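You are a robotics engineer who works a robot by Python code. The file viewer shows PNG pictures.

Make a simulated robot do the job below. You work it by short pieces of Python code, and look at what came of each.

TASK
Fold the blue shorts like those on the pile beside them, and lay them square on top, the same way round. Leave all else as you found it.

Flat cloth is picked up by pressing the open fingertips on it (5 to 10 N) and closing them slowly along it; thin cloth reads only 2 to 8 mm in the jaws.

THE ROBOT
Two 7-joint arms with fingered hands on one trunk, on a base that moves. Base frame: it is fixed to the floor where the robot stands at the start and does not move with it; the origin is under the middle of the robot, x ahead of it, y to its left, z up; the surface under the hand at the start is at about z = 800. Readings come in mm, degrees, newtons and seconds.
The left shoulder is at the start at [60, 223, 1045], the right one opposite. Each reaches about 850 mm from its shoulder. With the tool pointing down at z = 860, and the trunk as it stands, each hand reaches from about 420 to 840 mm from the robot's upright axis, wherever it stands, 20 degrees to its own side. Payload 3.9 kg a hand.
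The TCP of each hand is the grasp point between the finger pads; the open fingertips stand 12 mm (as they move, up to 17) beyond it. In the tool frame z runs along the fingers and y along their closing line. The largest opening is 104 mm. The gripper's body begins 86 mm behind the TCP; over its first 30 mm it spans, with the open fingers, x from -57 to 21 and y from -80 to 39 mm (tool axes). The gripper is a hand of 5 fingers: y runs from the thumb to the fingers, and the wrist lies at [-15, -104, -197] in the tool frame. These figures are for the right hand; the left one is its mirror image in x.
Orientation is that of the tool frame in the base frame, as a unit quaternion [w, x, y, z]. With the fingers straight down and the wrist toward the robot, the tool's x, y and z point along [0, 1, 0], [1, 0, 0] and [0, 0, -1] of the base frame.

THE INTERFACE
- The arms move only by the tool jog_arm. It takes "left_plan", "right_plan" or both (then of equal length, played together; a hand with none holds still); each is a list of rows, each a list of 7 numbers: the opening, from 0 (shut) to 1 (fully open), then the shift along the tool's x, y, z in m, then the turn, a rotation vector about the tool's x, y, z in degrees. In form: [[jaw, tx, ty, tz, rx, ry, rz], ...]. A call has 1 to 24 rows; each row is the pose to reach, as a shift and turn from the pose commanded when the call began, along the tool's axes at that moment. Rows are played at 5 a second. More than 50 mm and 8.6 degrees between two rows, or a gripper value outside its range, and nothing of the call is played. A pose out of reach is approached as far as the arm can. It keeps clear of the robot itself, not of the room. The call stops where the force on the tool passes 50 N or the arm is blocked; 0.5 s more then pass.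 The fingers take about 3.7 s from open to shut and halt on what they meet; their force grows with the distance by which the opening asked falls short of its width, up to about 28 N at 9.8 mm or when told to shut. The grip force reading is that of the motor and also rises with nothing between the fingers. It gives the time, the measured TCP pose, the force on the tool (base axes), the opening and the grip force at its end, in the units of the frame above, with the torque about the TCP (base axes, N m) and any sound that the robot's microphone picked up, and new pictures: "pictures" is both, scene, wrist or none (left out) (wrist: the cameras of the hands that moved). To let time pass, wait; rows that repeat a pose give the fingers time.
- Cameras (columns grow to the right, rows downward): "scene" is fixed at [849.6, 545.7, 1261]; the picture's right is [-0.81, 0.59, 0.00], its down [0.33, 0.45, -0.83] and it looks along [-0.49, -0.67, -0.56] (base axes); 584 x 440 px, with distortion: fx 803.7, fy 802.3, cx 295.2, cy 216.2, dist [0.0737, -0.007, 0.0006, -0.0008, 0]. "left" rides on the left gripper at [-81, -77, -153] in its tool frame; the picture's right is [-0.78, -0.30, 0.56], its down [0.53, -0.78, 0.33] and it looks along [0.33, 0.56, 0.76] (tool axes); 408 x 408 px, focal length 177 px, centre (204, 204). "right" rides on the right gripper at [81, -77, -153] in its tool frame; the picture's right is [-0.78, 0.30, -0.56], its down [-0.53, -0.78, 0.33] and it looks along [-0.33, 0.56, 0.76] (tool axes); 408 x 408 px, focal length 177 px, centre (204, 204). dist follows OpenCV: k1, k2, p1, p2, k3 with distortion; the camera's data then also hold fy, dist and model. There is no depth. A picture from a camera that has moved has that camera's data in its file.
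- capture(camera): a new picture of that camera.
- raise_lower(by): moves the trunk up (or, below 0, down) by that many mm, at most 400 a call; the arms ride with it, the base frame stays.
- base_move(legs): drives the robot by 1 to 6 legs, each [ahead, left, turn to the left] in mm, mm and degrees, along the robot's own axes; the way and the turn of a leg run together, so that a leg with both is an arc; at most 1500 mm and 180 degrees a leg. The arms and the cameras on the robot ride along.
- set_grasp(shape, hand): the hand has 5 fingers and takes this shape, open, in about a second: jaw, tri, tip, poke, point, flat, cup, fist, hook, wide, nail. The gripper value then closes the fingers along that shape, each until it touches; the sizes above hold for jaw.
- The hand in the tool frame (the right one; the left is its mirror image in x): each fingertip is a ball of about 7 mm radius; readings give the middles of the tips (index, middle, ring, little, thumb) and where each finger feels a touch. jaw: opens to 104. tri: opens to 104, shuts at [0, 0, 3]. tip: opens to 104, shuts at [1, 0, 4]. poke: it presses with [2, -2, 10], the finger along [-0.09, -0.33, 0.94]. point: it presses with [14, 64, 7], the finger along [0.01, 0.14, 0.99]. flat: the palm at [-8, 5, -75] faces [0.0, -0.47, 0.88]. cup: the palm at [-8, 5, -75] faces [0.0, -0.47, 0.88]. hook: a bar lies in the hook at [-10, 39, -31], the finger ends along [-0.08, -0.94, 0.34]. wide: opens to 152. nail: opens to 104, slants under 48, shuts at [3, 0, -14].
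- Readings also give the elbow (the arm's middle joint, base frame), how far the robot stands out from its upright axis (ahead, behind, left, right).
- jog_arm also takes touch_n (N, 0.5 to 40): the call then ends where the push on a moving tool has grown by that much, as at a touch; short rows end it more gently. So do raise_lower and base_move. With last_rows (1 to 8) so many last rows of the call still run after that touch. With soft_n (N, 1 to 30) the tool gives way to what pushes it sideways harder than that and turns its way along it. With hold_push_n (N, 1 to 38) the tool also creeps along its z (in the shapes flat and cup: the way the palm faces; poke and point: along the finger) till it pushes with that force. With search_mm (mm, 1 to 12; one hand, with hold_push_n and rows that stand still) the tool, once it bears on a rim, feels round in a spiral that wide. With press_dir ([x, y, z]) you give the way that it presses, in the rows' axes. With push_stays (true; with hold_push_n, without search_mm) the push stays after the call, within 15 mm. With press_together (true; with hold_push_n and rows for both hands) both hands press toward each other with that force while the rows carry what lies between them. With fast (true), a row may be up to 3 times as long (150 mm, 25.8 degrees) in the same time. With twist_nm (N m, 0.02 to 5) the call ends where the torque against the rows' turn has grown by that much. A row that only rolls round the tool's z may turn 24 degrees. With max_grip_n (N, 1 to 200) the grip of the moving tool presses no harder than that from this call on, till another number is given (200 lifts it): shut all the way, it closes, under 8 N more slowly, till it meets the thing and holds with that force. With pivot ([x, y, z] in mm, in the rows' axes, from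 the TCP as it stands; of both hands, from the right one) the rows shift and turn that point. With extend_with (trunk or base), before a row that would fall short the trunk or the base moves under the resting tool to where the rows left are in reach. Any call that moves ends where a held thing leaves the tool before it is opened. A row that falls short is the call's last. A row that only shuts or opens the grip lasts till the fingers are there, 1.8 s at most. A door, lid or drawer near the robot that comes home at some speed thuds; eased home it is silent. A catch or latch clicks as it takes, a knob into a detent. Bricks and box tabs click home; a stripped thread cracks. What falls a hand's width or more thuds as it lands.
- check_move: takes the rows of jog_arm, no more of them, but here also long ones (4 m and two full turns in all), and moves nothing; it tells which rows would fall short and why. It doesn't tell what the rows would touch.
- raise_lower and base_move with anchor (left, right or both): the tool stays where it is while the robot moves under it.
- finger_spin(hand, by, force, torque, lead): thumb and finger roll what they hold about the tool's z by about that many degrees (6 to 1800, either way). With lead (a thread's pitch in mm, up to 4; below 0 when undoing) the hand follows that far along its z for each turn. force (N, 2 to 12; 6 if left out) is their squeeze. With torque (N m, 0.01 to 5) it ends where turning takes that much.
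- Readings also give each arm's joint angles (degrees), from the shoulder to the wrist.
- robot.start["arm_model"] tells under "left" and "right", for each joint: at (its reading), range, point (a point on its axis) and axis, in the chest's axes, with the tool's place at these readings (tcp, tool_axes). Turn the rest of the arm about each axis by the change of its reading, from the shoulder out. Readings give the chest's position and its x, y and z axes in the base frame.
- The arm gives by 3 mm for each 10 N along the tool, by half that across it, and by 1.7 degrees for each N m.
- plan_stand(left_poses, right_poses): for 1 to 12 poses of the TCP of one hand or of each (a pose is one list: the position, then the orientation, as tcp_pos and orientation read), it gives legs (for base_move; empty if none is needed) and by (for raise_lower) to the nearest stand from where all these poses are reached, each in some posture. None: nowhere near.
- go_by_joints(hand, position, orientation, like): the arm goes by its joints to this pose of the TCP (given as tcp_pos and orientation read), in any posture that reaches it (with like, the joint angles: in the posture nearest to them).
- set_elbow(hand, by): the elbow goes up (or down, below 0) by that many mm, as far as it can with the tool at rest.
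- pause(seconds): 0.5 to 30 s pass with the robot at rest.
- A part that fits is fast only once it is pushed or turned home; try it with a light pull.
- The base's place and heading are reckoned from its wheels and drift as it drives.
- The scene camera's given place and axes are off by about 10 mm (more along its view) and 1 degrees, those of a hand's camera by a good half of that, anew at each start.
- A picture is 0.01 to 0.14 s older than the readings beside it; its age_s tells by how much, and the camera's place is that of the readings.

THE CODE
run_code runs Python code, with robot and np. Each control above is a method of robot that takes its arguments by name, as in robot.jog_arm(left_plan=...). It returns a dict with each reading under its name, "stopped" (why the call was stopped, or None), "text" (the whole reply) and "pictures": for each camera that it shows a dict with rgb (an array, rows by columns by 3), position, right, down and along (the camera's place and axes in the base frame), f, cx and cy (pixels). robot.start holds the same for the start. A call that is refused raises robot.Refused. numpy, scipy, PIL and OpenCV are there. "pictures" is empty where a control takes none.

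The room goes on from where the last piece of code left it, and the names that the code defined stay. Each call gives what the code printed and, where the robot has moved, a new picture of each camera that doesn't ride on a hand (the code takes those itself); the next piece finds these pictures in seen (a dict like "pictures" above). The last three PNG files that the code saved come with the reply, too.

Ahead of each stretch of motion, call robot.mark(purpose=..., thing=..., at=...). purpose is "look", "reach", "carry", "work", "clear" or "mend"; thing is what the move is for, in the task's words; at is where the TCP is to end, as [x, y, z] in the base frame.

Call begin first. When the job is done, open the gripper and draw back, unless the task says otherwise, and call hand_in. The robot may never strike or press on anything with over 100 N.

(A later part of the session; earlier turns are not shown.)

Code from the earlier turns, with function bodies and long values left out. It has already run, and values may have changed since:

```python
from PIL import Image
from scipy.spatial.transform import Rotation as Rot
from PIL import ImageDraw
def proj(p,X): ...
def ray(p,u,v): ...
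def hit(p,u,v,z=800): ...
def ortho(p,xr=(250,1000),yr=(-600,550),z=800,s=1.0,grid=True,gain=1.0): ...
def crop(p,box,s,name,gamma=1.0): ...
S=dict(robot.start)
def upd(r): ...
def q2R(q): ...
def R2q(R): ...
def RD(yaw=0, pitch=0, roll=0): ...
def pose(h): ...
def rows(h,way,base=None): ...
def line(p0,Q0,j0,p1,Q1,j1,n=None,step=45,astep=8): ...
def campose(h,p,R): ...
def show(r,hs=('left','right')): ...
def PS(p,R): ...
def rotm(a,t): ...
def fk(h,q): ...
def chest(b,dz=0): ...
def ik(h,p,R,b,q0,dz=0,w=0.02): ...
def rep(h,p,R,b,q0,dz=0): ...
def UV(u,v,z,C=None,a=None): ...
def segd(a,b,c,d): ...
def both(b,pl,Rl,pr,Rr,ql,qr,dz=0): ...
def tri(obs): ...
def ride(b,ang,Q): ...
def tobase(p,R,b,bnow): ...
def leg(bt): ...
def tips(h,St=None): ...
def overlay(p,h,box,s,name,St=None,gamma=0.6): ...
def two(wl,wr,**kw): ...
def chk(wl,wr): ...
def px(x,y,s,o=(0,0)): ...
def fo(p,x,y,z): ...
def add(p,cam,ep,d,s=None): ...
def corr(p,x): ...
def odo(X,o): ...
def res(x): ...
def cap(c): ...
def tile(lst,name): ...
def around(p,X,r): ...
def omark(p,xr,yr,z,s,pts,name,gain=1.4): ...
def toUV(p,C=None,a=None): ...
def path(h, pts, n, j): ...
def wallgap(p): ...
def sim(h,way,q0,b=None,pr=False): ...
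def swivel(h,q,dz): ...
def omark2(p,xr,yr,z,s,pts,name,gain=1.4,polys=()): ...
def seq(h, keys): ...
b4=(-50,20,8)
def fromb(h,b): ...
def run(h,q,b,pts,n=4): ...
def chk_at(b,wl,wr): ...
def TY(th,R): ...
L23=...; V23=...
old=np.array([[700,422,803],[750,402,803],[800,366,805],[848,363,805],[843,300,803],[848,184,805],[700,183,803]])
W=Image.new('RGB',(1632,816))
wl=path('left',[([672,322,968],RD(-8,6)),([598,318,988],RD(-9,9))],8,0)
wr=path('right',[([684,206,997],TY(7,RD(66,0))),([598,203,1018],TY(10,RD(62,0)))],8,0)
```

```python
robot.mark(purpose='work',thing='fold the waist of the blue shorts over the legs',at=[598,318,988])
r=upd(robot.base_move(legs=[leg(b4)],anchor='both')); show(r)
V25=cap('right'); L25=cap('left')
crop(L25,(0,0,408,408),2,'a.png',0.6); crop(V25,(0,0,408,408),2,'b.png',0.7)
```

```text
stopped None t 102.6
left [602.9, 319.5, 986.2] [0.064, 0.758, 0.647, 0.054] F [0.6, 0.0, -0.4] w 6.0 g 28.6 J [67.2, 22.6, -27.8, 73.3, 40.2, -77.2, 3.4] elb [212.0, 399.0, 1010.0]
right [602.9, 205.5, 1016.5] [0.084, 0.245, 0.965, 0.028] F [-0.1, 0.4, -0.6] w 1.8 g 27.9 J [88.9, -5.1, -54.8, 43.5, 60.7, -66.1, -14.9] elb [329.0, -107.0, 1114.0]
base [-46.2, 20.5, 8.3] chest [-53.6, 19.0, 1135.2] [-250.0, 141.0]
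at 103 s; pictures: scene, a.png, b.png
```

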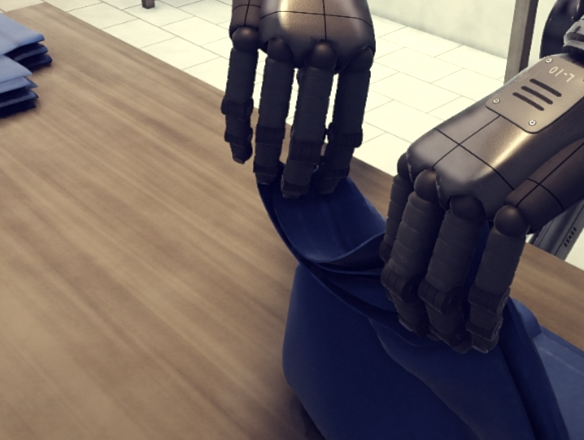

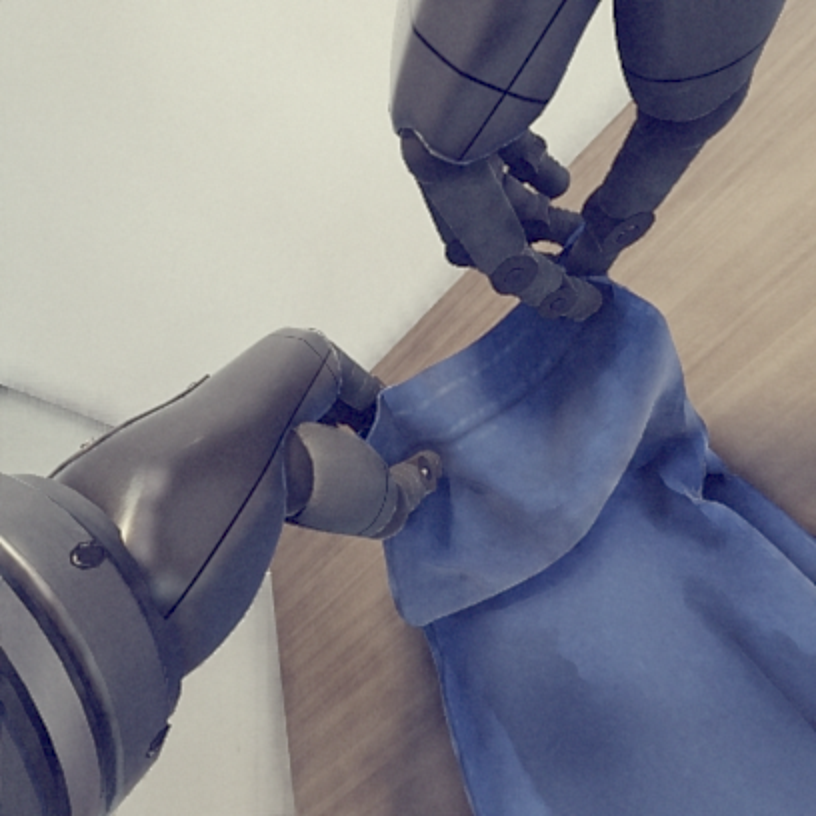

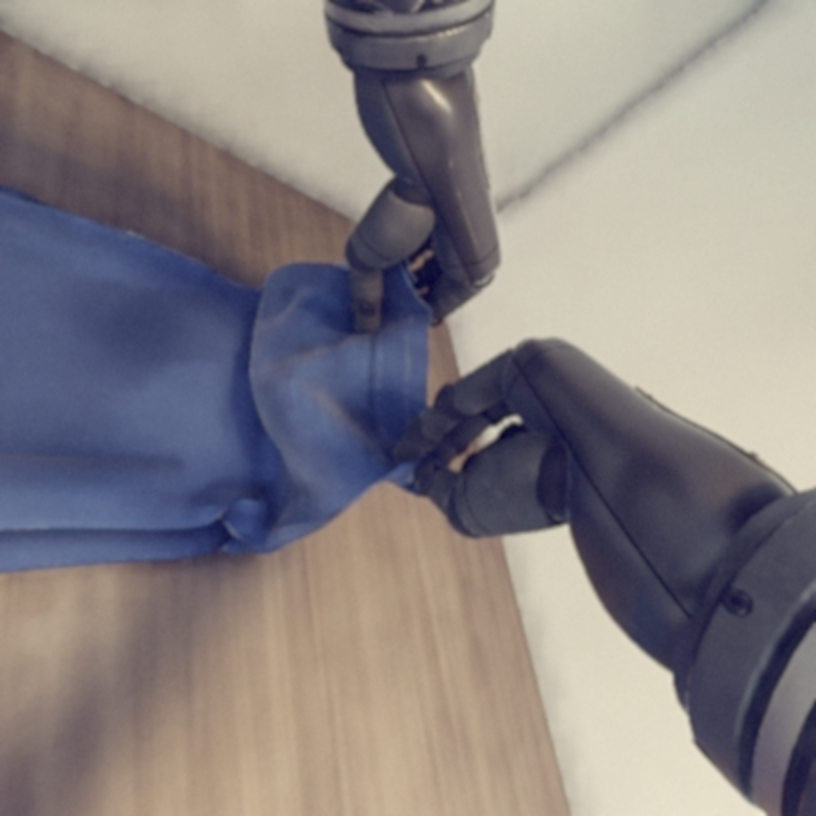

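```python
robot.mark(purpose='work',thing='fold the waist of the blue shorts over the legs',at=[376,300,858])
wl=path('left',[([485,309,972],RD(-9,14)),([412,303,915],RD(-9,19)),([376,300,858],RD(-9,22))],13,0)
wr=path('right',[([478,195,998],TY(15,RD(58,0))),([397,187,928],TY(20,RD(55,0))),([356,183,862],TY(23,RD(53,0)))],13,0)
o=sim('left',wl,S['left_joint angles']); print([round(wallgap(e)) for q,e,w in o],o[-1],sim('right',wr,S['right_joint angles'])[-1])
if chk(wl,wr):
    r=upd(robot.jog_arm(**two(wl,wr))); show(r)
    V26=cap('right'); L26=cap('left')
    crop(L26,(0,0,408,408),3,'a.png',0.6); crop(V26,(0,0,408,408),3,'b.png',0.7); crop(cap('scene'),(250,180,584,440),3,'c.png',0.6)
```

```text
[229, 216, 203, 191, 179, 169, 162, 156, 153, 152, 152, 153, 154] (array([  8.1,  41.7, -12.1, 130.1,  27.2, -59.2,  21.1]), array([-42. , 464.2, 886. ]), array([ 209.7,  341.5, 1001.8])) (array([ 59.3,  12. , -79.5, 115.8,  10.2, -80.9,  42.2]), array([ 290. , -204.4,  947.6]), array([ 233. ,   84.1, 1020.6]))
['every row is in reach']
stopped None t 106.2
left [375.3, 300.2, 858.4] [0.144, 0.747, 0.637, 0.124] F [0.9, -0.3, -0.1] w 5.2 g 28.3 J [8.2, 41.8, -11.9, 129.7, 27.5, -59.3, 20.6] elb [-43.0, 462.0, 888.0]
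right [355.0, 182.6, 862.5] [0.183, 0.31, 0.93, 0.08] F [0.7, 0.4, 0.4] w 1.8 g 27.9 J [61.8, 12.2, -82.0, 115.2, 11.3, -79.7, 44.9] elb [294.0, -209.0, 962.0]
base [-46.1, 20.5, 8.3] chest [-56.6, 18.6, 1135.6] [-250.0, 141.0]
at 106 s; pictures: scene, a.png, b.png, c.png
```

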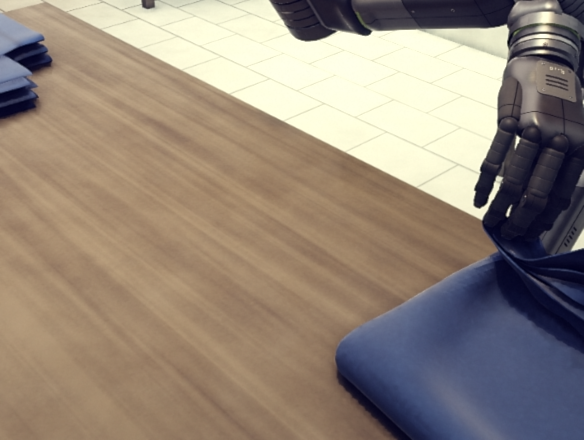

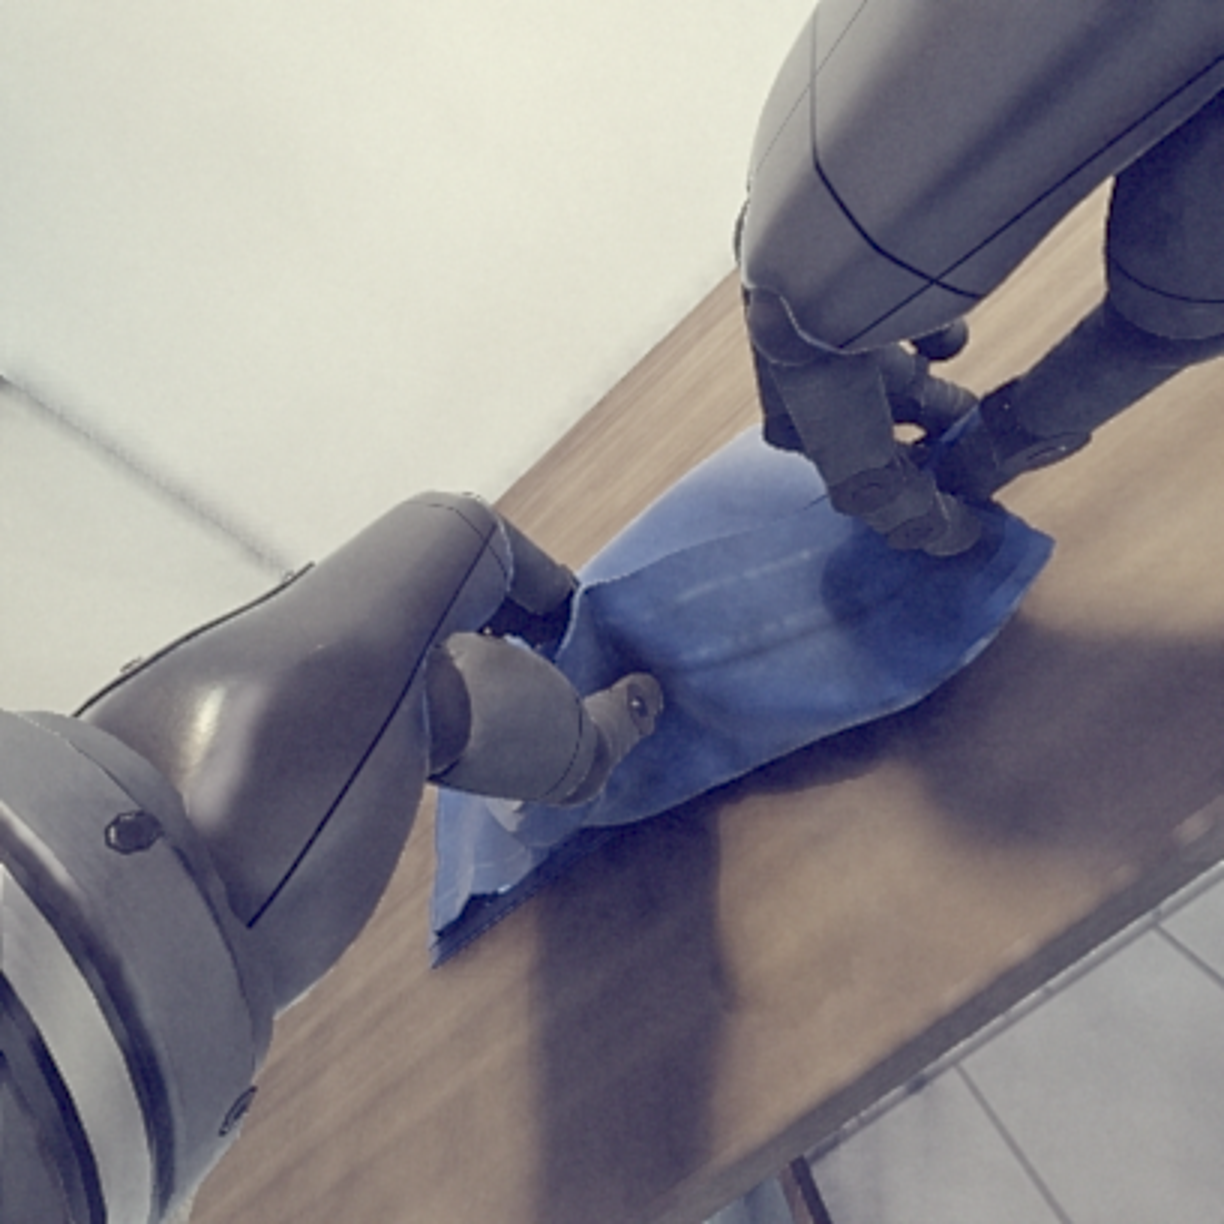

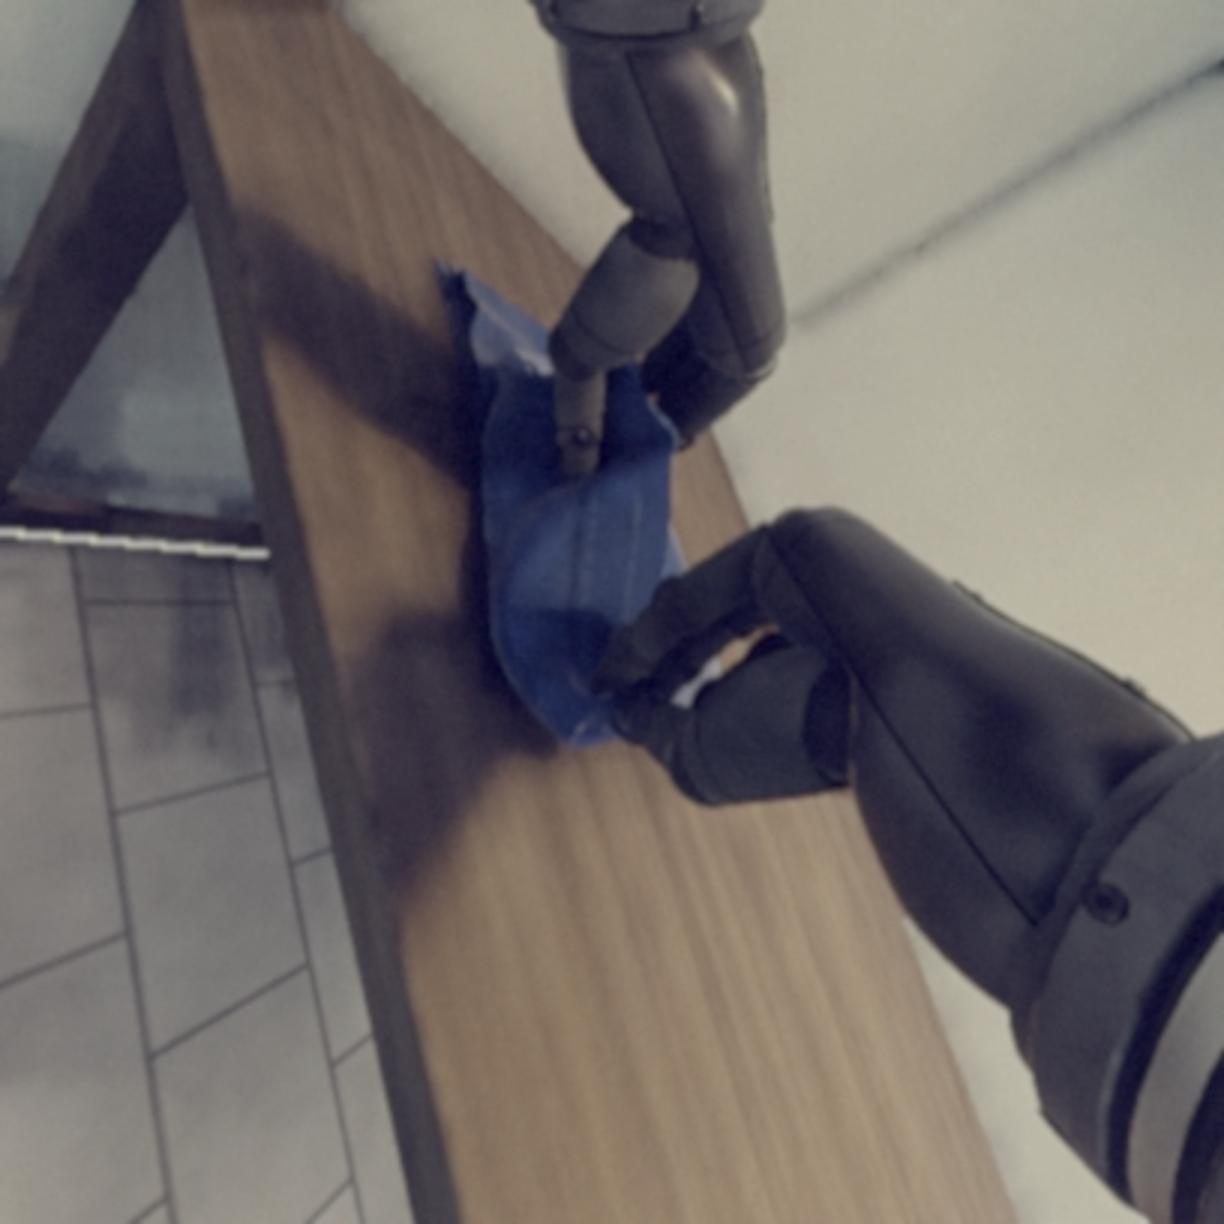

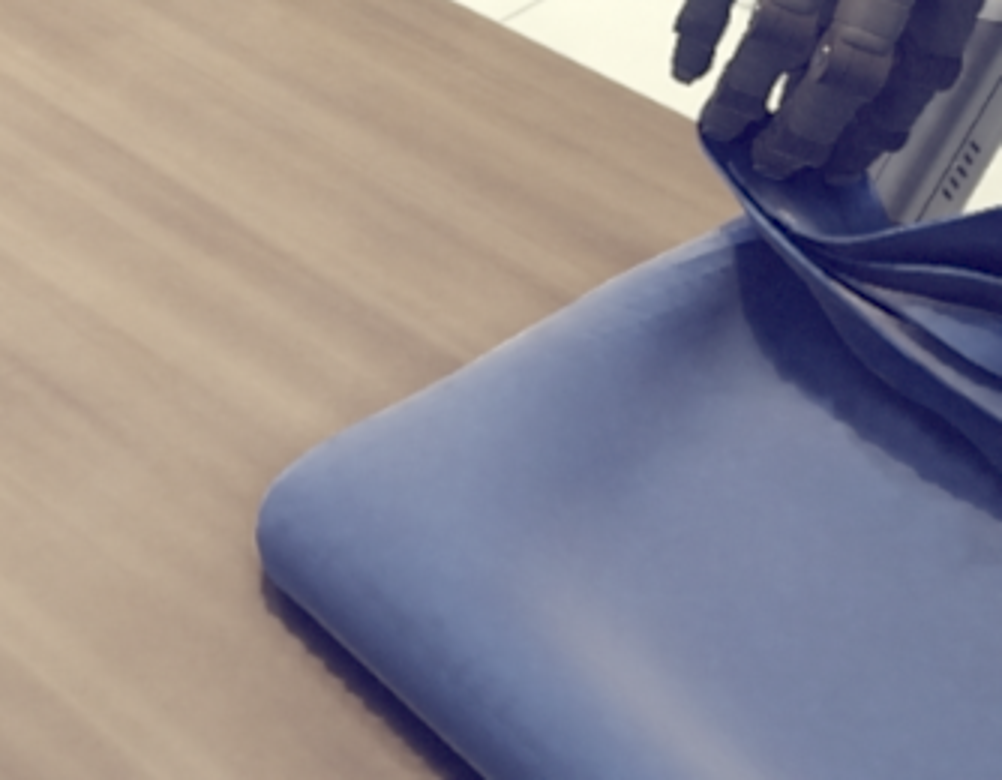

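```python
Sc26=cap('scene')
print('hem corner',hit(L26,*px(435,967,3),802),hit(V26,*px(438,262,3),802),'hem',hit(L26,*px(560,860,3),802))
print('table edge',hit(L26,*px(1224,795,3),800),hit(L26,*px(700,1180,3),800),hit(V26,*px(460,1224,3),800),hit(V26,*px(250,300,3),800))
for a in [(265,572),(480,775)]: print('nose(world0)',hit(Sc26,*px(*a,3,(250,180)),812))
print('corner',hit(Sc26,*px(258,530,3,(250,180)),820),'side',hit(Sc26,*px(500,345,3,(250,180)),825),hit(Sc26,*px(740,218,3,(250,180)),825))
print('table edge world0',hit(Sc26,300,129,800),hit(Sc26,480,221,800))
for z in (815,830,845): print(z,hit(L26,*px(760,765,3),z),hit(L26,*px(1054,542,3),z))
print(tri([(L26,px(1054,542,3)),(V26,px(572,745,3))]),tri([(L26,px(578,588,3)),(V26,px(678,435,3))]))
ortho(Sc26,(280,680),(50,400),z=818,s=2.5).save('a.png')
```

```text
hem corner [378.  464.4 802. ] [381.1 470.9 802. ] hem [387.  382.9 802. ]
table edge [293.  190.3 800. ] [274.6 348.6 800. ] [303.2  61.2 800. ] [272.  357.9 800. ]
nose(world0) [560.2 184.5 812. ]
nose(world0) [561.3 266.8 812. ]
corner [557.2 177.7 820. ] side [458.8 164.3 825. ] [358.8 163.3 825. ]
table edge world0 [ 328.1 -178.6  800. ] [302.8  95.4 800. ]
815 [358.4 278.  815. ] [365.  160.5 815. ]
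830 [346.8 274.8 830. ] [352.7 168.4 830. ]
845 [335.1 271.5 845. ] [340.5 176.4 845. ]
[341.7 175.5 843.9] [371.1 279.9 907.5]
at 106 s; pictures: a.png
```

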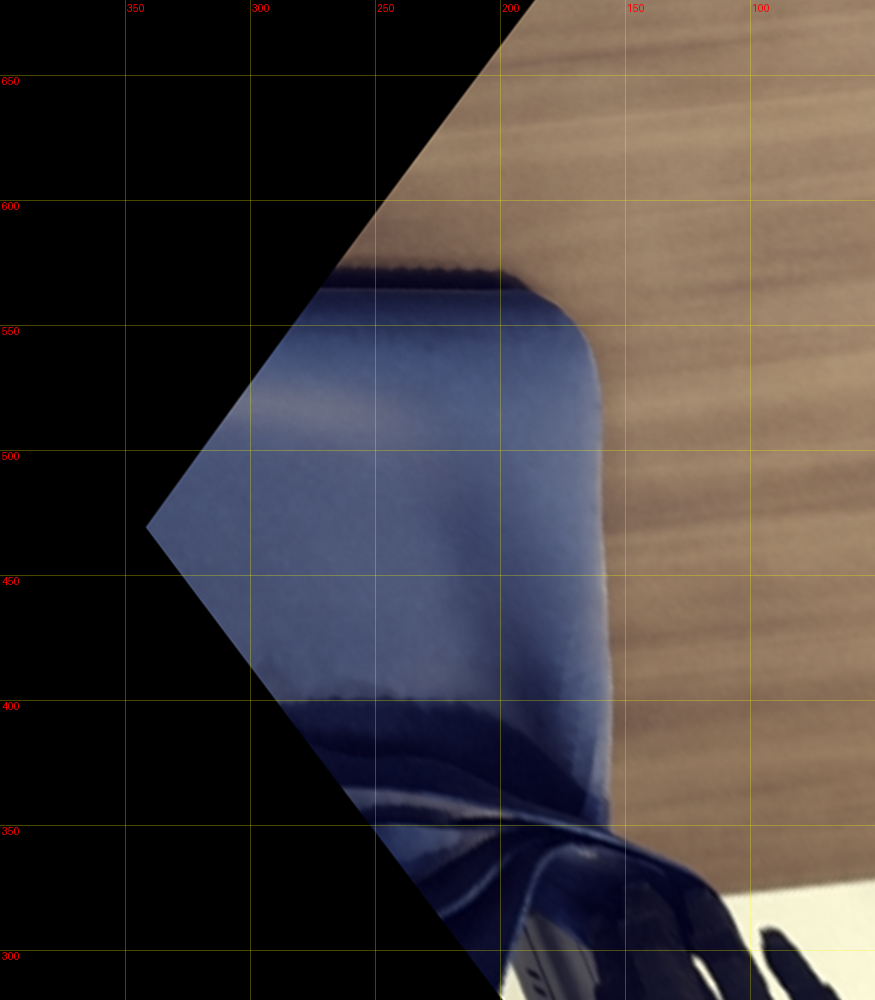

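```python
robot.mark(purpose='mend',thing='set the cross fold where the pile has it',at=[585,318,985])
wl=path('left',[([470,308,940],RD(-9,17)),([585,318,985],RD(-9,12))],9,0)
wr=path('right',[([462,194,958],TY(18,RD(56,0))),([588,204,1012],TY(13,RD(59,0)))],9,0)
if chk(wl,wr):
    r=upd(robot.jog_arm(**two(wl,wr))); show(r)
    V27=cap('right'); L27=cap('left'); Sc27=cap('scene')
    A_=omark2(V27,(330,700),(120,500),806,2,[],None); B_=omark2(L27,(330,700),(120,500),806,2,[],None,gain=1.4)
    W=Image.new('RGB',(A_.width*2,A_.height)); W.paste(A_,(0,0)); W.paste(B_,(A_.width,0)); W.save('c.png')
    ortho(Sc27,(400,750),(50,400),z=812,s=2.5).save('a.png')
```

```text
['every row is in reach']
stopped None t 108.5
left [585.2, 318.1, 985.6] [0.082, 0.755, 0.647, 0.069] F [0.8, -0.3, -0.3] w 4.5 g 28.0 J [62.9, 25.3, -26.8, 81.4, 40.0, -76.7, 6.4] elb [195.0, 412.0, 993.0]
right [587.7, 203.4, 1012.1] [0.104, 0.265, 0.958, 0.039] F [0.0, 0.2, -0.6] w 1.8 g 27.9 J [87.4, 0.2, -61.4, 56.2, 59.0, -64.2, -3.5] elb [335.0, -136.0, 1103.0]
base [-46.1, 20.5, 8.3] chest [-54.0, 18.9, 1135.1] [-250.0, 141.0]
at 110 s; pictures: scene, c.png, a.png
```

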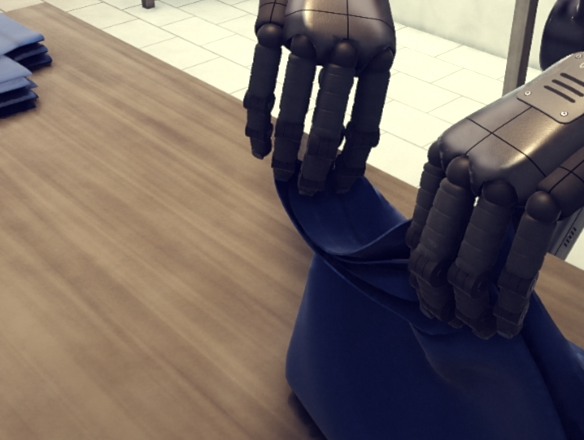

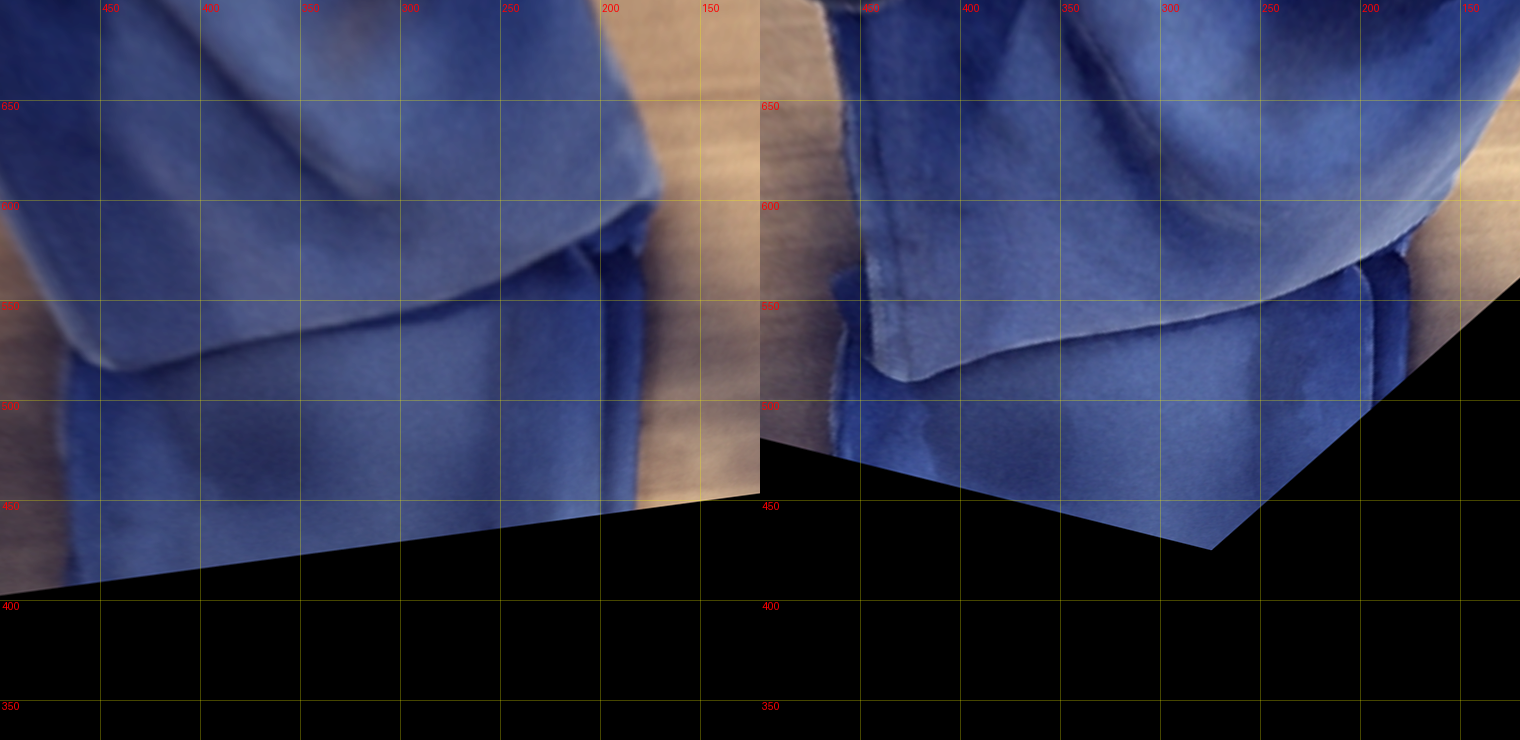

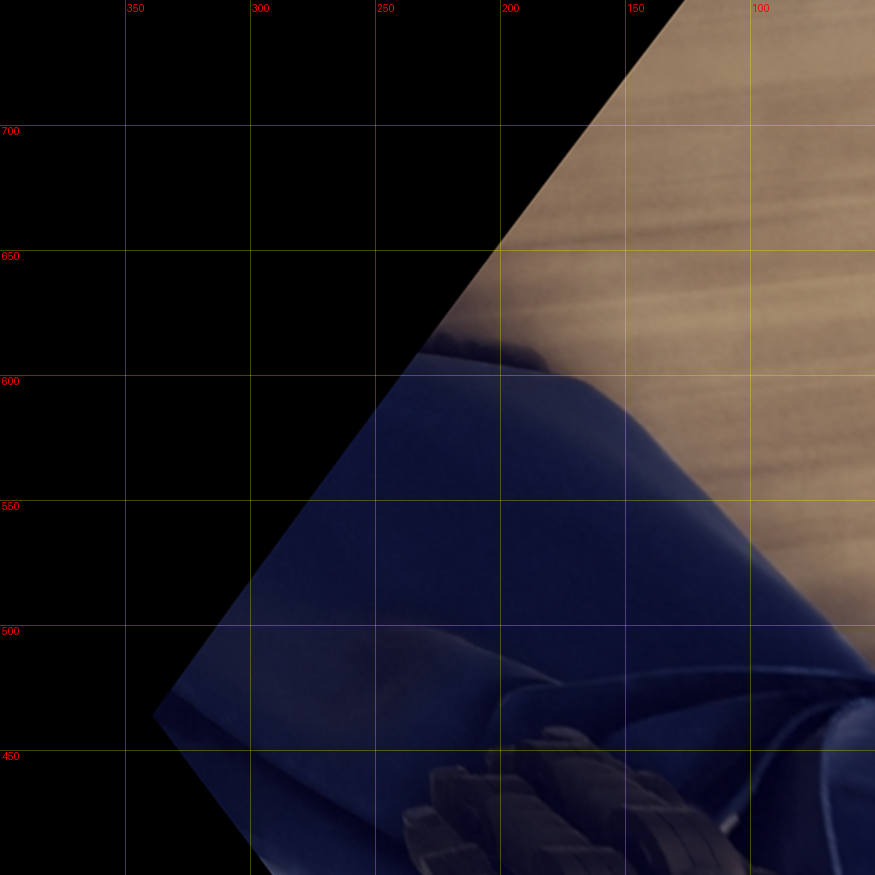

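```python
robot.mark(purpose='work',thing='fold the waist of the blue shorts over the legs',at=[390,310,848])
wl=path('left',[([485,314,930],RD(-9,19)),([390,310,848],RD(-9,24))],10,0)
wr=path('right',[([475,198,950],TY(19,RD(56,0))),([368,193,852],TY(25,RD(53,0)))],10,0)
if chk(wl,wr):
    r=upd(robot.jog_arm(**two(wl,wr))); show(r)
    V28=cap('right'); L28=cap('left'); Sc28=cap('scene')
    crop(L28,(100,100,408,408),3,'b.png',0.6)
    ortho(Sc28,(280,680),(50,400),z=815,s=2.5).save('a.png')
```

```text
['every row is in reach']
stopped None t 112.2
left [388.8, 311.0, 848.9] [0.156, 0.746, 0.634, 0.132] F [1.4, 0.2, -0.1] w 2.5 g 28.6 J [7.8, 42.2, -11.7, 126.0, 28.5, -53.7, 18.9] elb [-45.0, 463.0, 889.0]
right [368.8, 193.8, 850.7] [0.2, 0.312, 0.925, 0.084] F [0.8, 0.0, 0.2] w 1.8 g 27.7 J [60.9, 10.7, -82.7, 111.0, 7.9, -77.3, 44.4] elb [291.0, -200.0, 956.0]
base [-46.1, 20.5, 8.3] chest [-56.3, 18.7, 1135.0] [-250.0, 141.0]
at 112 s; pictures: scene, b.png, a.png
```

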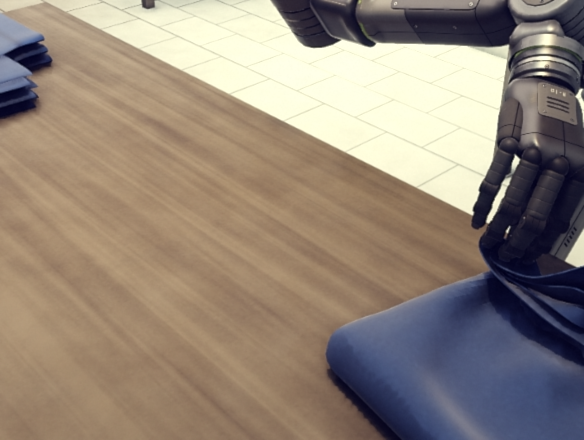

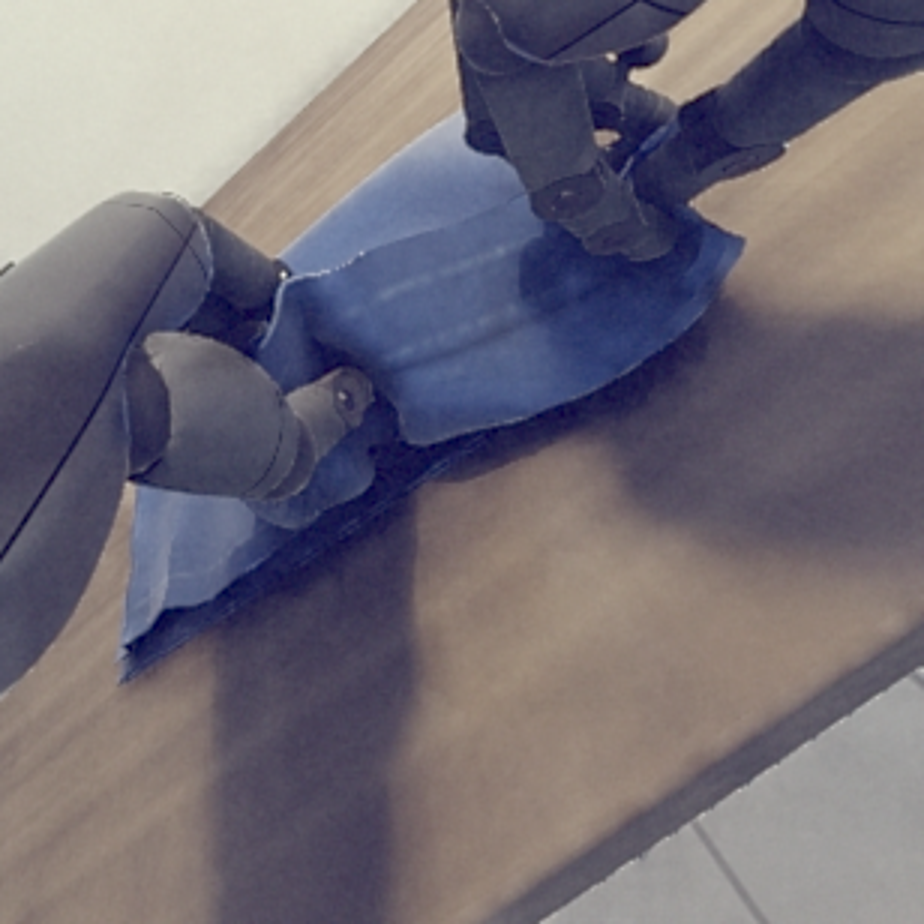

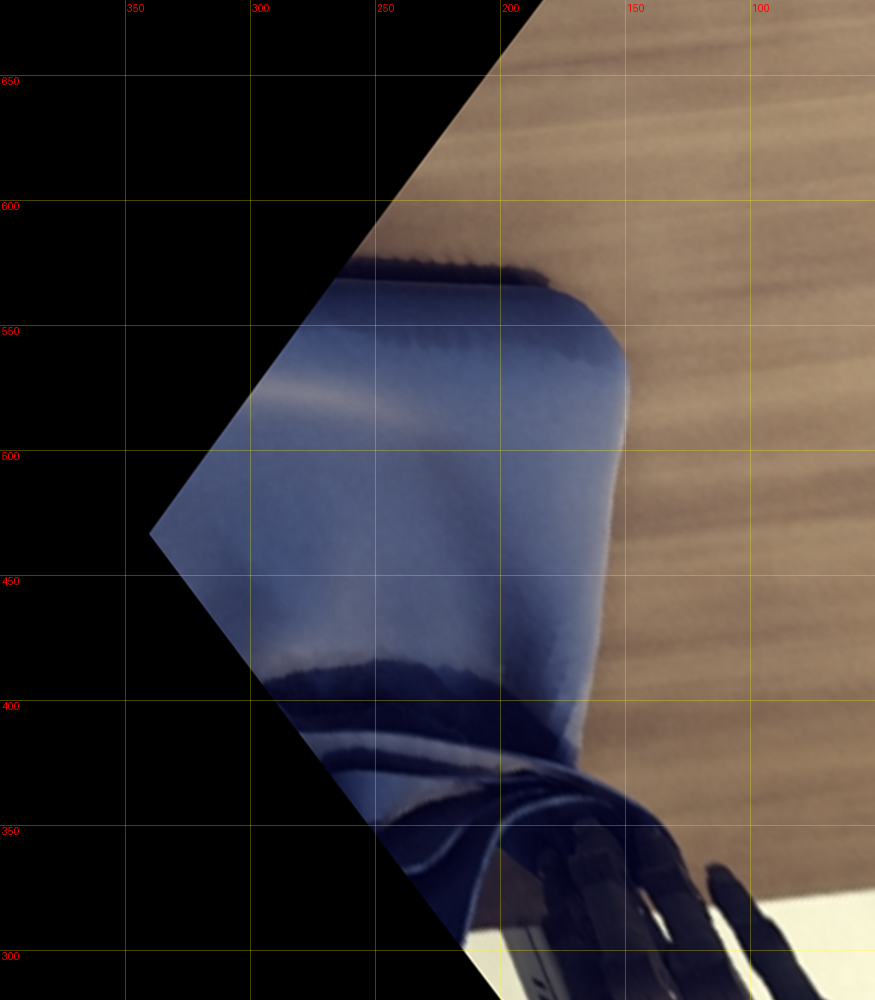

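```python
robot.mark(purpose='clear',thing='let go of the waistband',at=[390,320,960])
wl=seq('left',[([383,310,838],RD(-9,25),0,1),([383,310,838],RD(-9,25),.5,1),([362,311,875],RD(-9,22),.6,2),([390,320,960],RD(-9,8),.7,3)])
wr=seq('right',[([360,192,840],TY(26,RD(53,0)),0,1),([360,192,840],TY(26,RD(53,0)),.35,1),([342,184,877],TY(23,RD(52,0)),.45,2),([385,170,965],TY(8,RD(42,0)),.6,3)])
o=sim('left',wl,S['left_joint angles']); print([round(wallgap(e)) for q,e,w in o],o[-1])
if chk(wl,wr):
    r=upd(robot.jog_arm(**two(wl,wr))); show(r); S['_jleft']=.7; S['_jright']=.6
    V29=cap('right'); L29=cap('left'); Sc29=cap('scene')
    crop(L29,(0,0,408,408),3,'b.png',0.7); crop(V29,(0,0,408,408),3,'a.png',0.7)
    A_=omark2(V29,(260,640),(120,500),815,2,[],None); B_=omark2(L29,(260,640),(120,500),815,2,[],None,gain=1.4)
    W=Image.new('RGB',(A_.width*2,A_.height)); W.paste(A_,(0,0)); W.paste(B_,(A_.width,0)); W.save('c.png')
```

```text
[157, 157, 148, 139, 131, 130, 134] (array([ 39.9,  45.2, -17.4, 124.7,  49.2, -89.5,  23.7]), array([ 71.3, 494.5, 951.9]), array([ 263. ,  355.2, 1140.8]))
['every row is in reach']
stopped None t 115.5
left [389.8, 319.6, 959.2] [0.054, 0.757, 0.649, 0.048] F [0.5, -0.2, -0.4] w 71.2 g 0.0 J [39.4, 45.1, -16.9, 124.7, 48.6, -89.3, 23.4] elb [68.0, 490.0, 951.0]
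right [385.9, 169.3, 964.7] [0.061, 0.405, 0.912, 0.036] F [0.1, 0.0, 0.1] w 60.5 g 0.1 J [70.4, 8.2, -62.8, 110.0, 35.2, -94.0, 44.8] elb [318.0, -184.0, 1010.0]
base [-46.1, 20.5, 8.3] chest [-55.9, 18.8, 1135.1] [-250.0, 141.0]
at 116 s; pictures: scene, b.png, a.png, c.png
```

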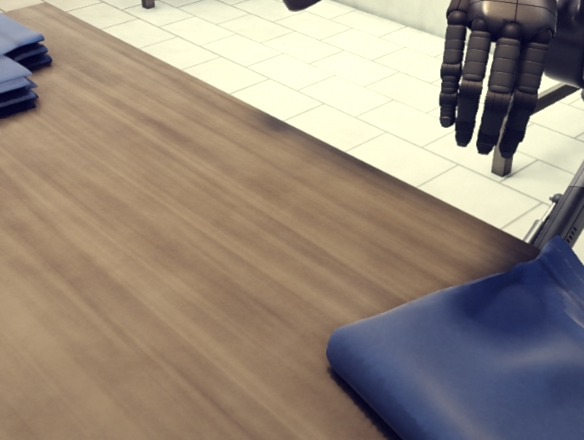

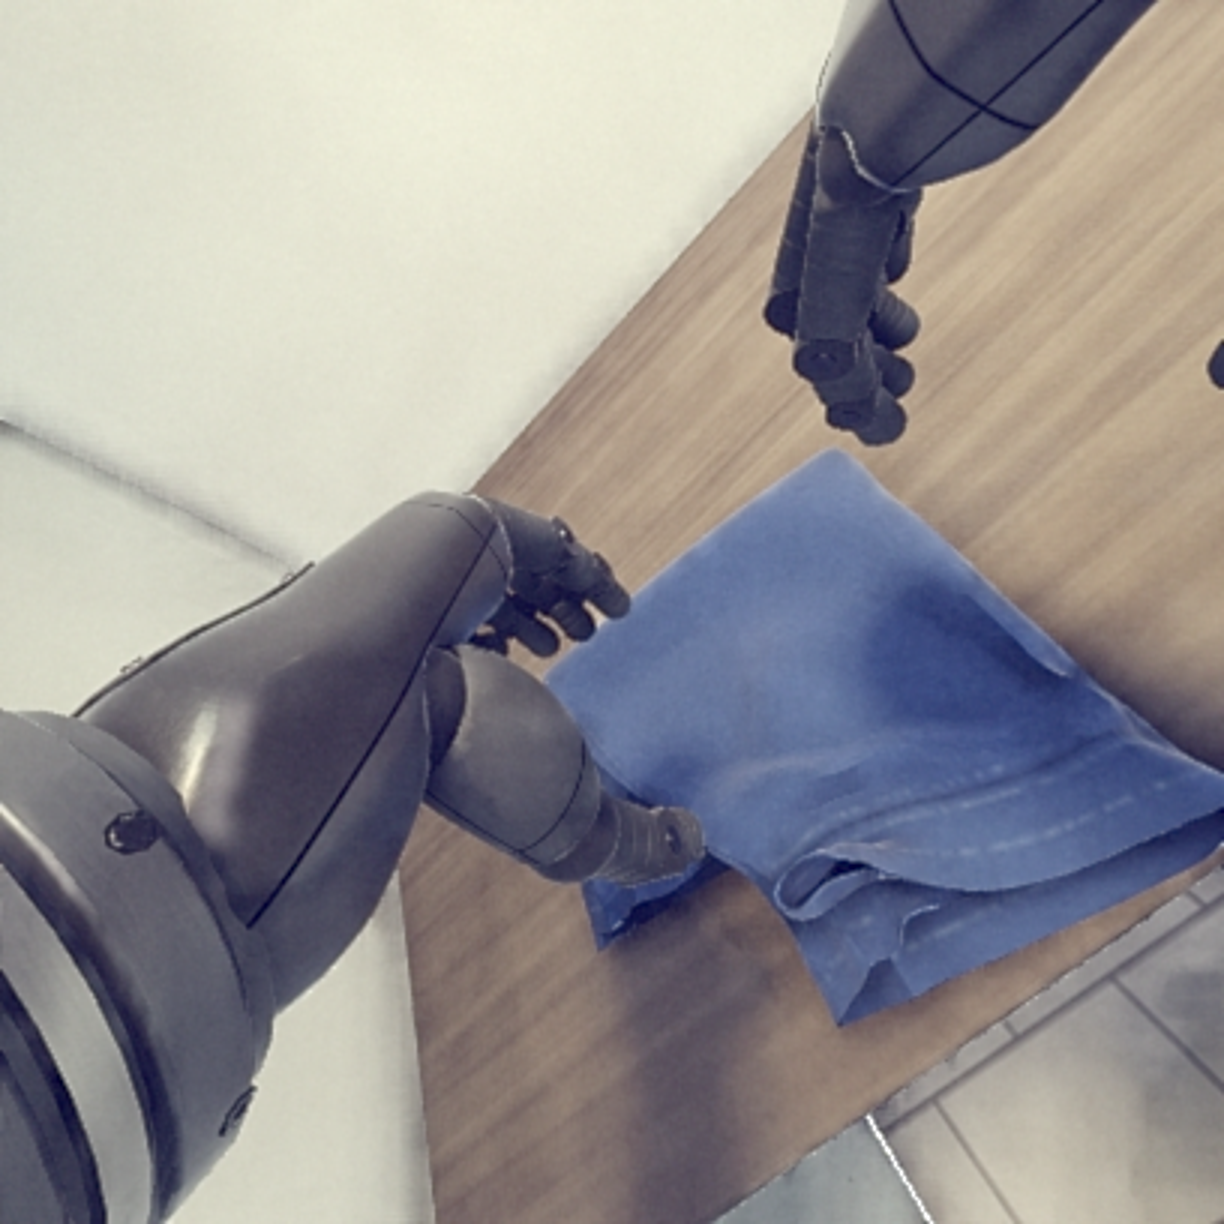

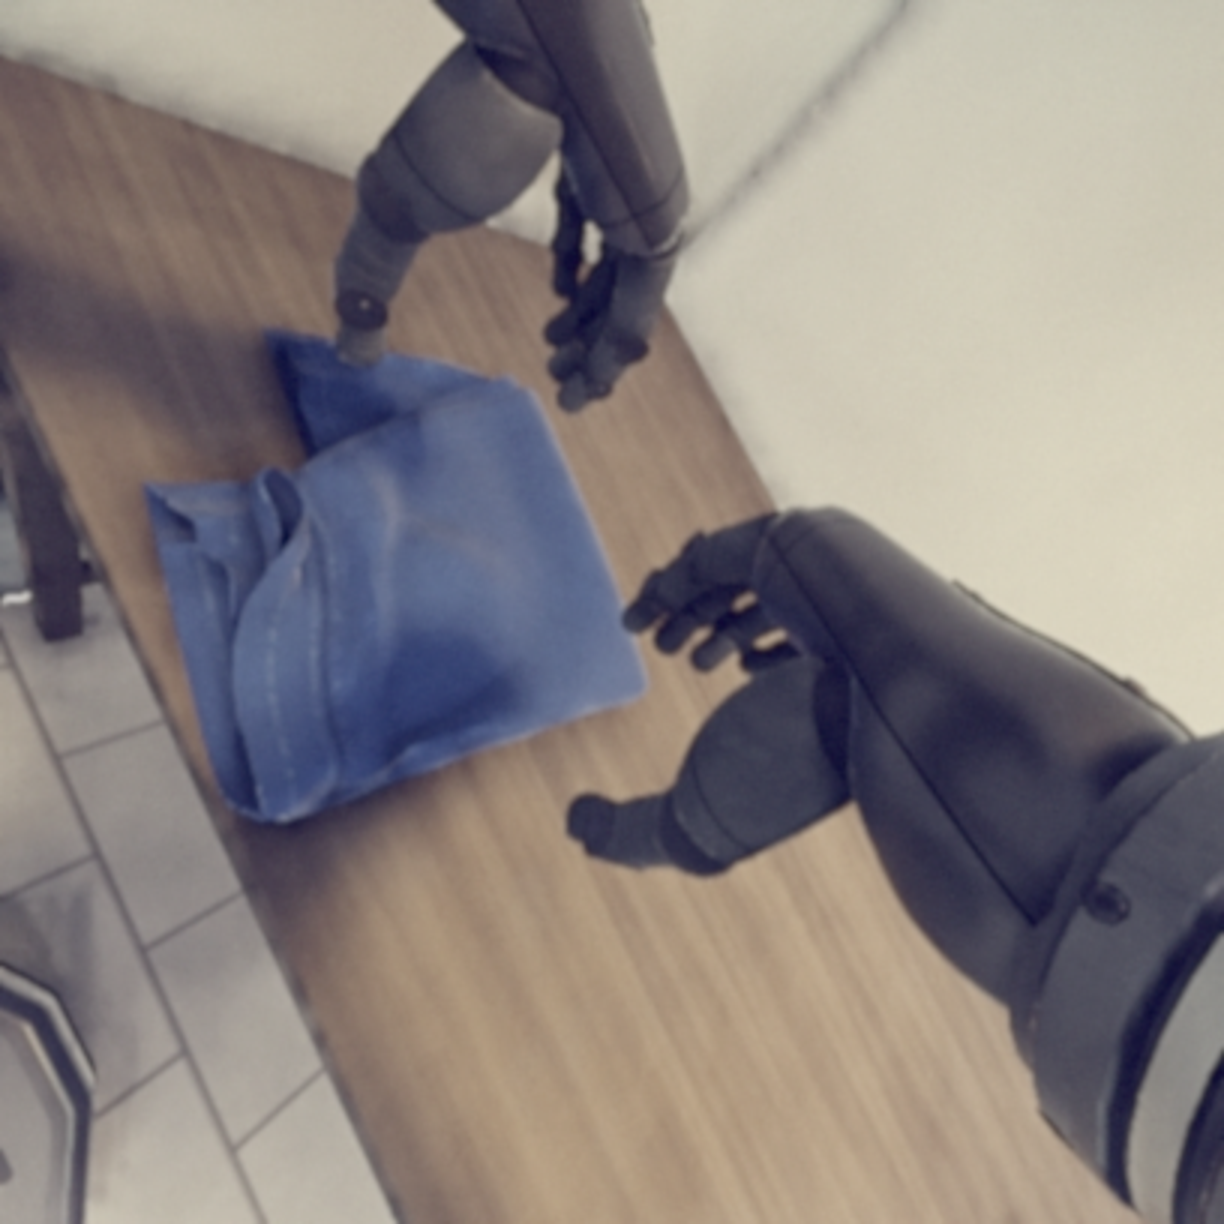

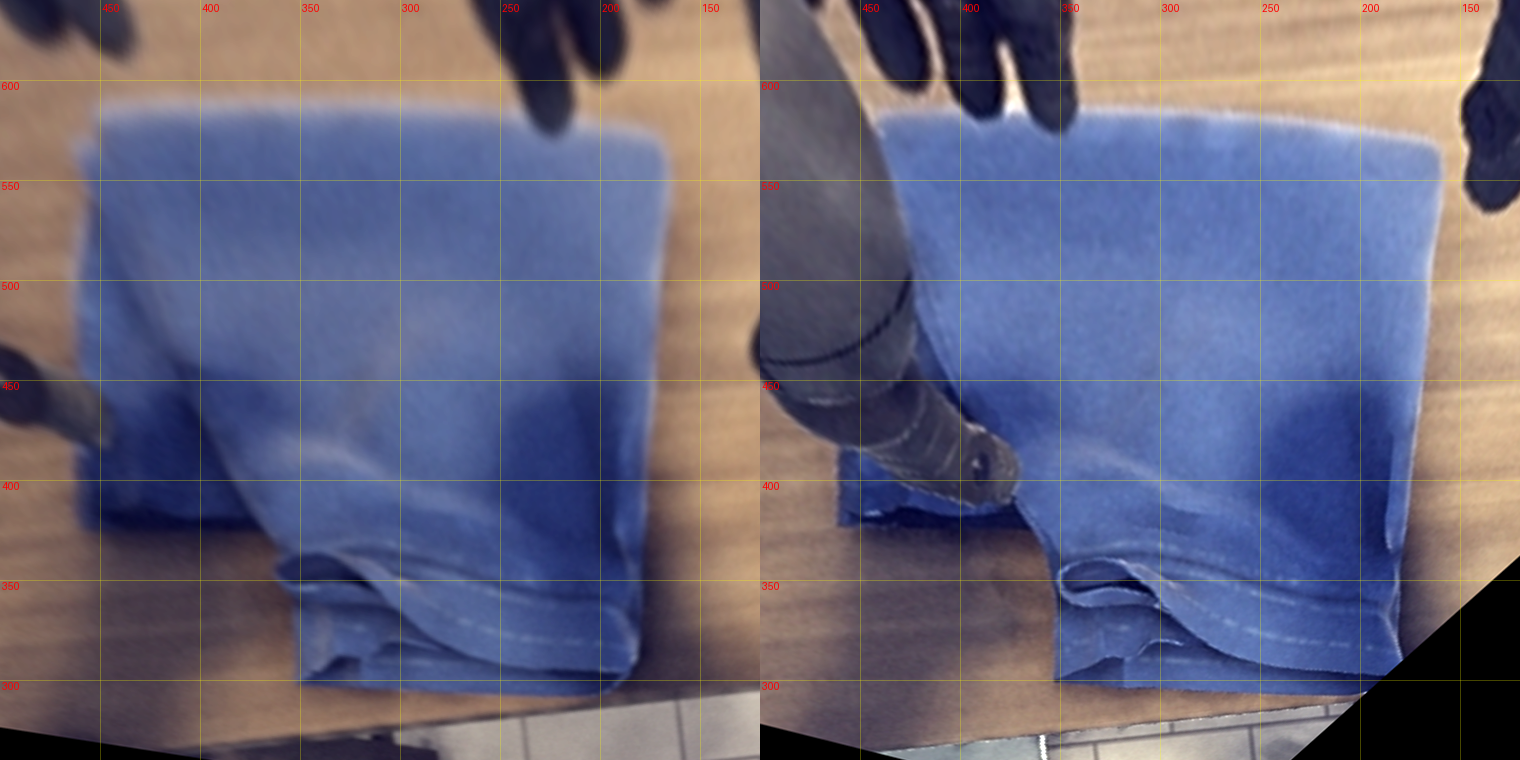

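```python
crop(L29,(180,230,408,360),6,'a.png',0.7); crop(V29,(30,95,180,290),6,'b.png',0.7)
for n,a,b in [('loop left',(778,900),(268,470)),('B top',(835,852),(300,530)),('lower corner',(840,1025),(146,486)),('hem corner',(598,950),(270,332)),('fold right',(838,450),(646,690))]:
    print(n,tri([(L29,px(*a,3)),(V29,px(*b,3))]))
print('waist right',tri([(V29,px(270,822,3)),(corr(Sc29,np.zeros(6)),np.array([557.,237]))]),'fold right top',tri([(L29,px(838,450,3)),(Sc29,np.array([331.,333]))]))
```

```text
loop left [342.2 340.9 845.3]
B top [346.6 307.8 845.5]
lower corner [299.9 353.7 809.5]
hem corner [381.5 465.7 807.6]
fold right [534.7 169.3 842.7]
waist right [302.4 183.7 829.9] fold right top [549.1 163.2 827.8]
at 116 s; pictures: a.png, b.png
```

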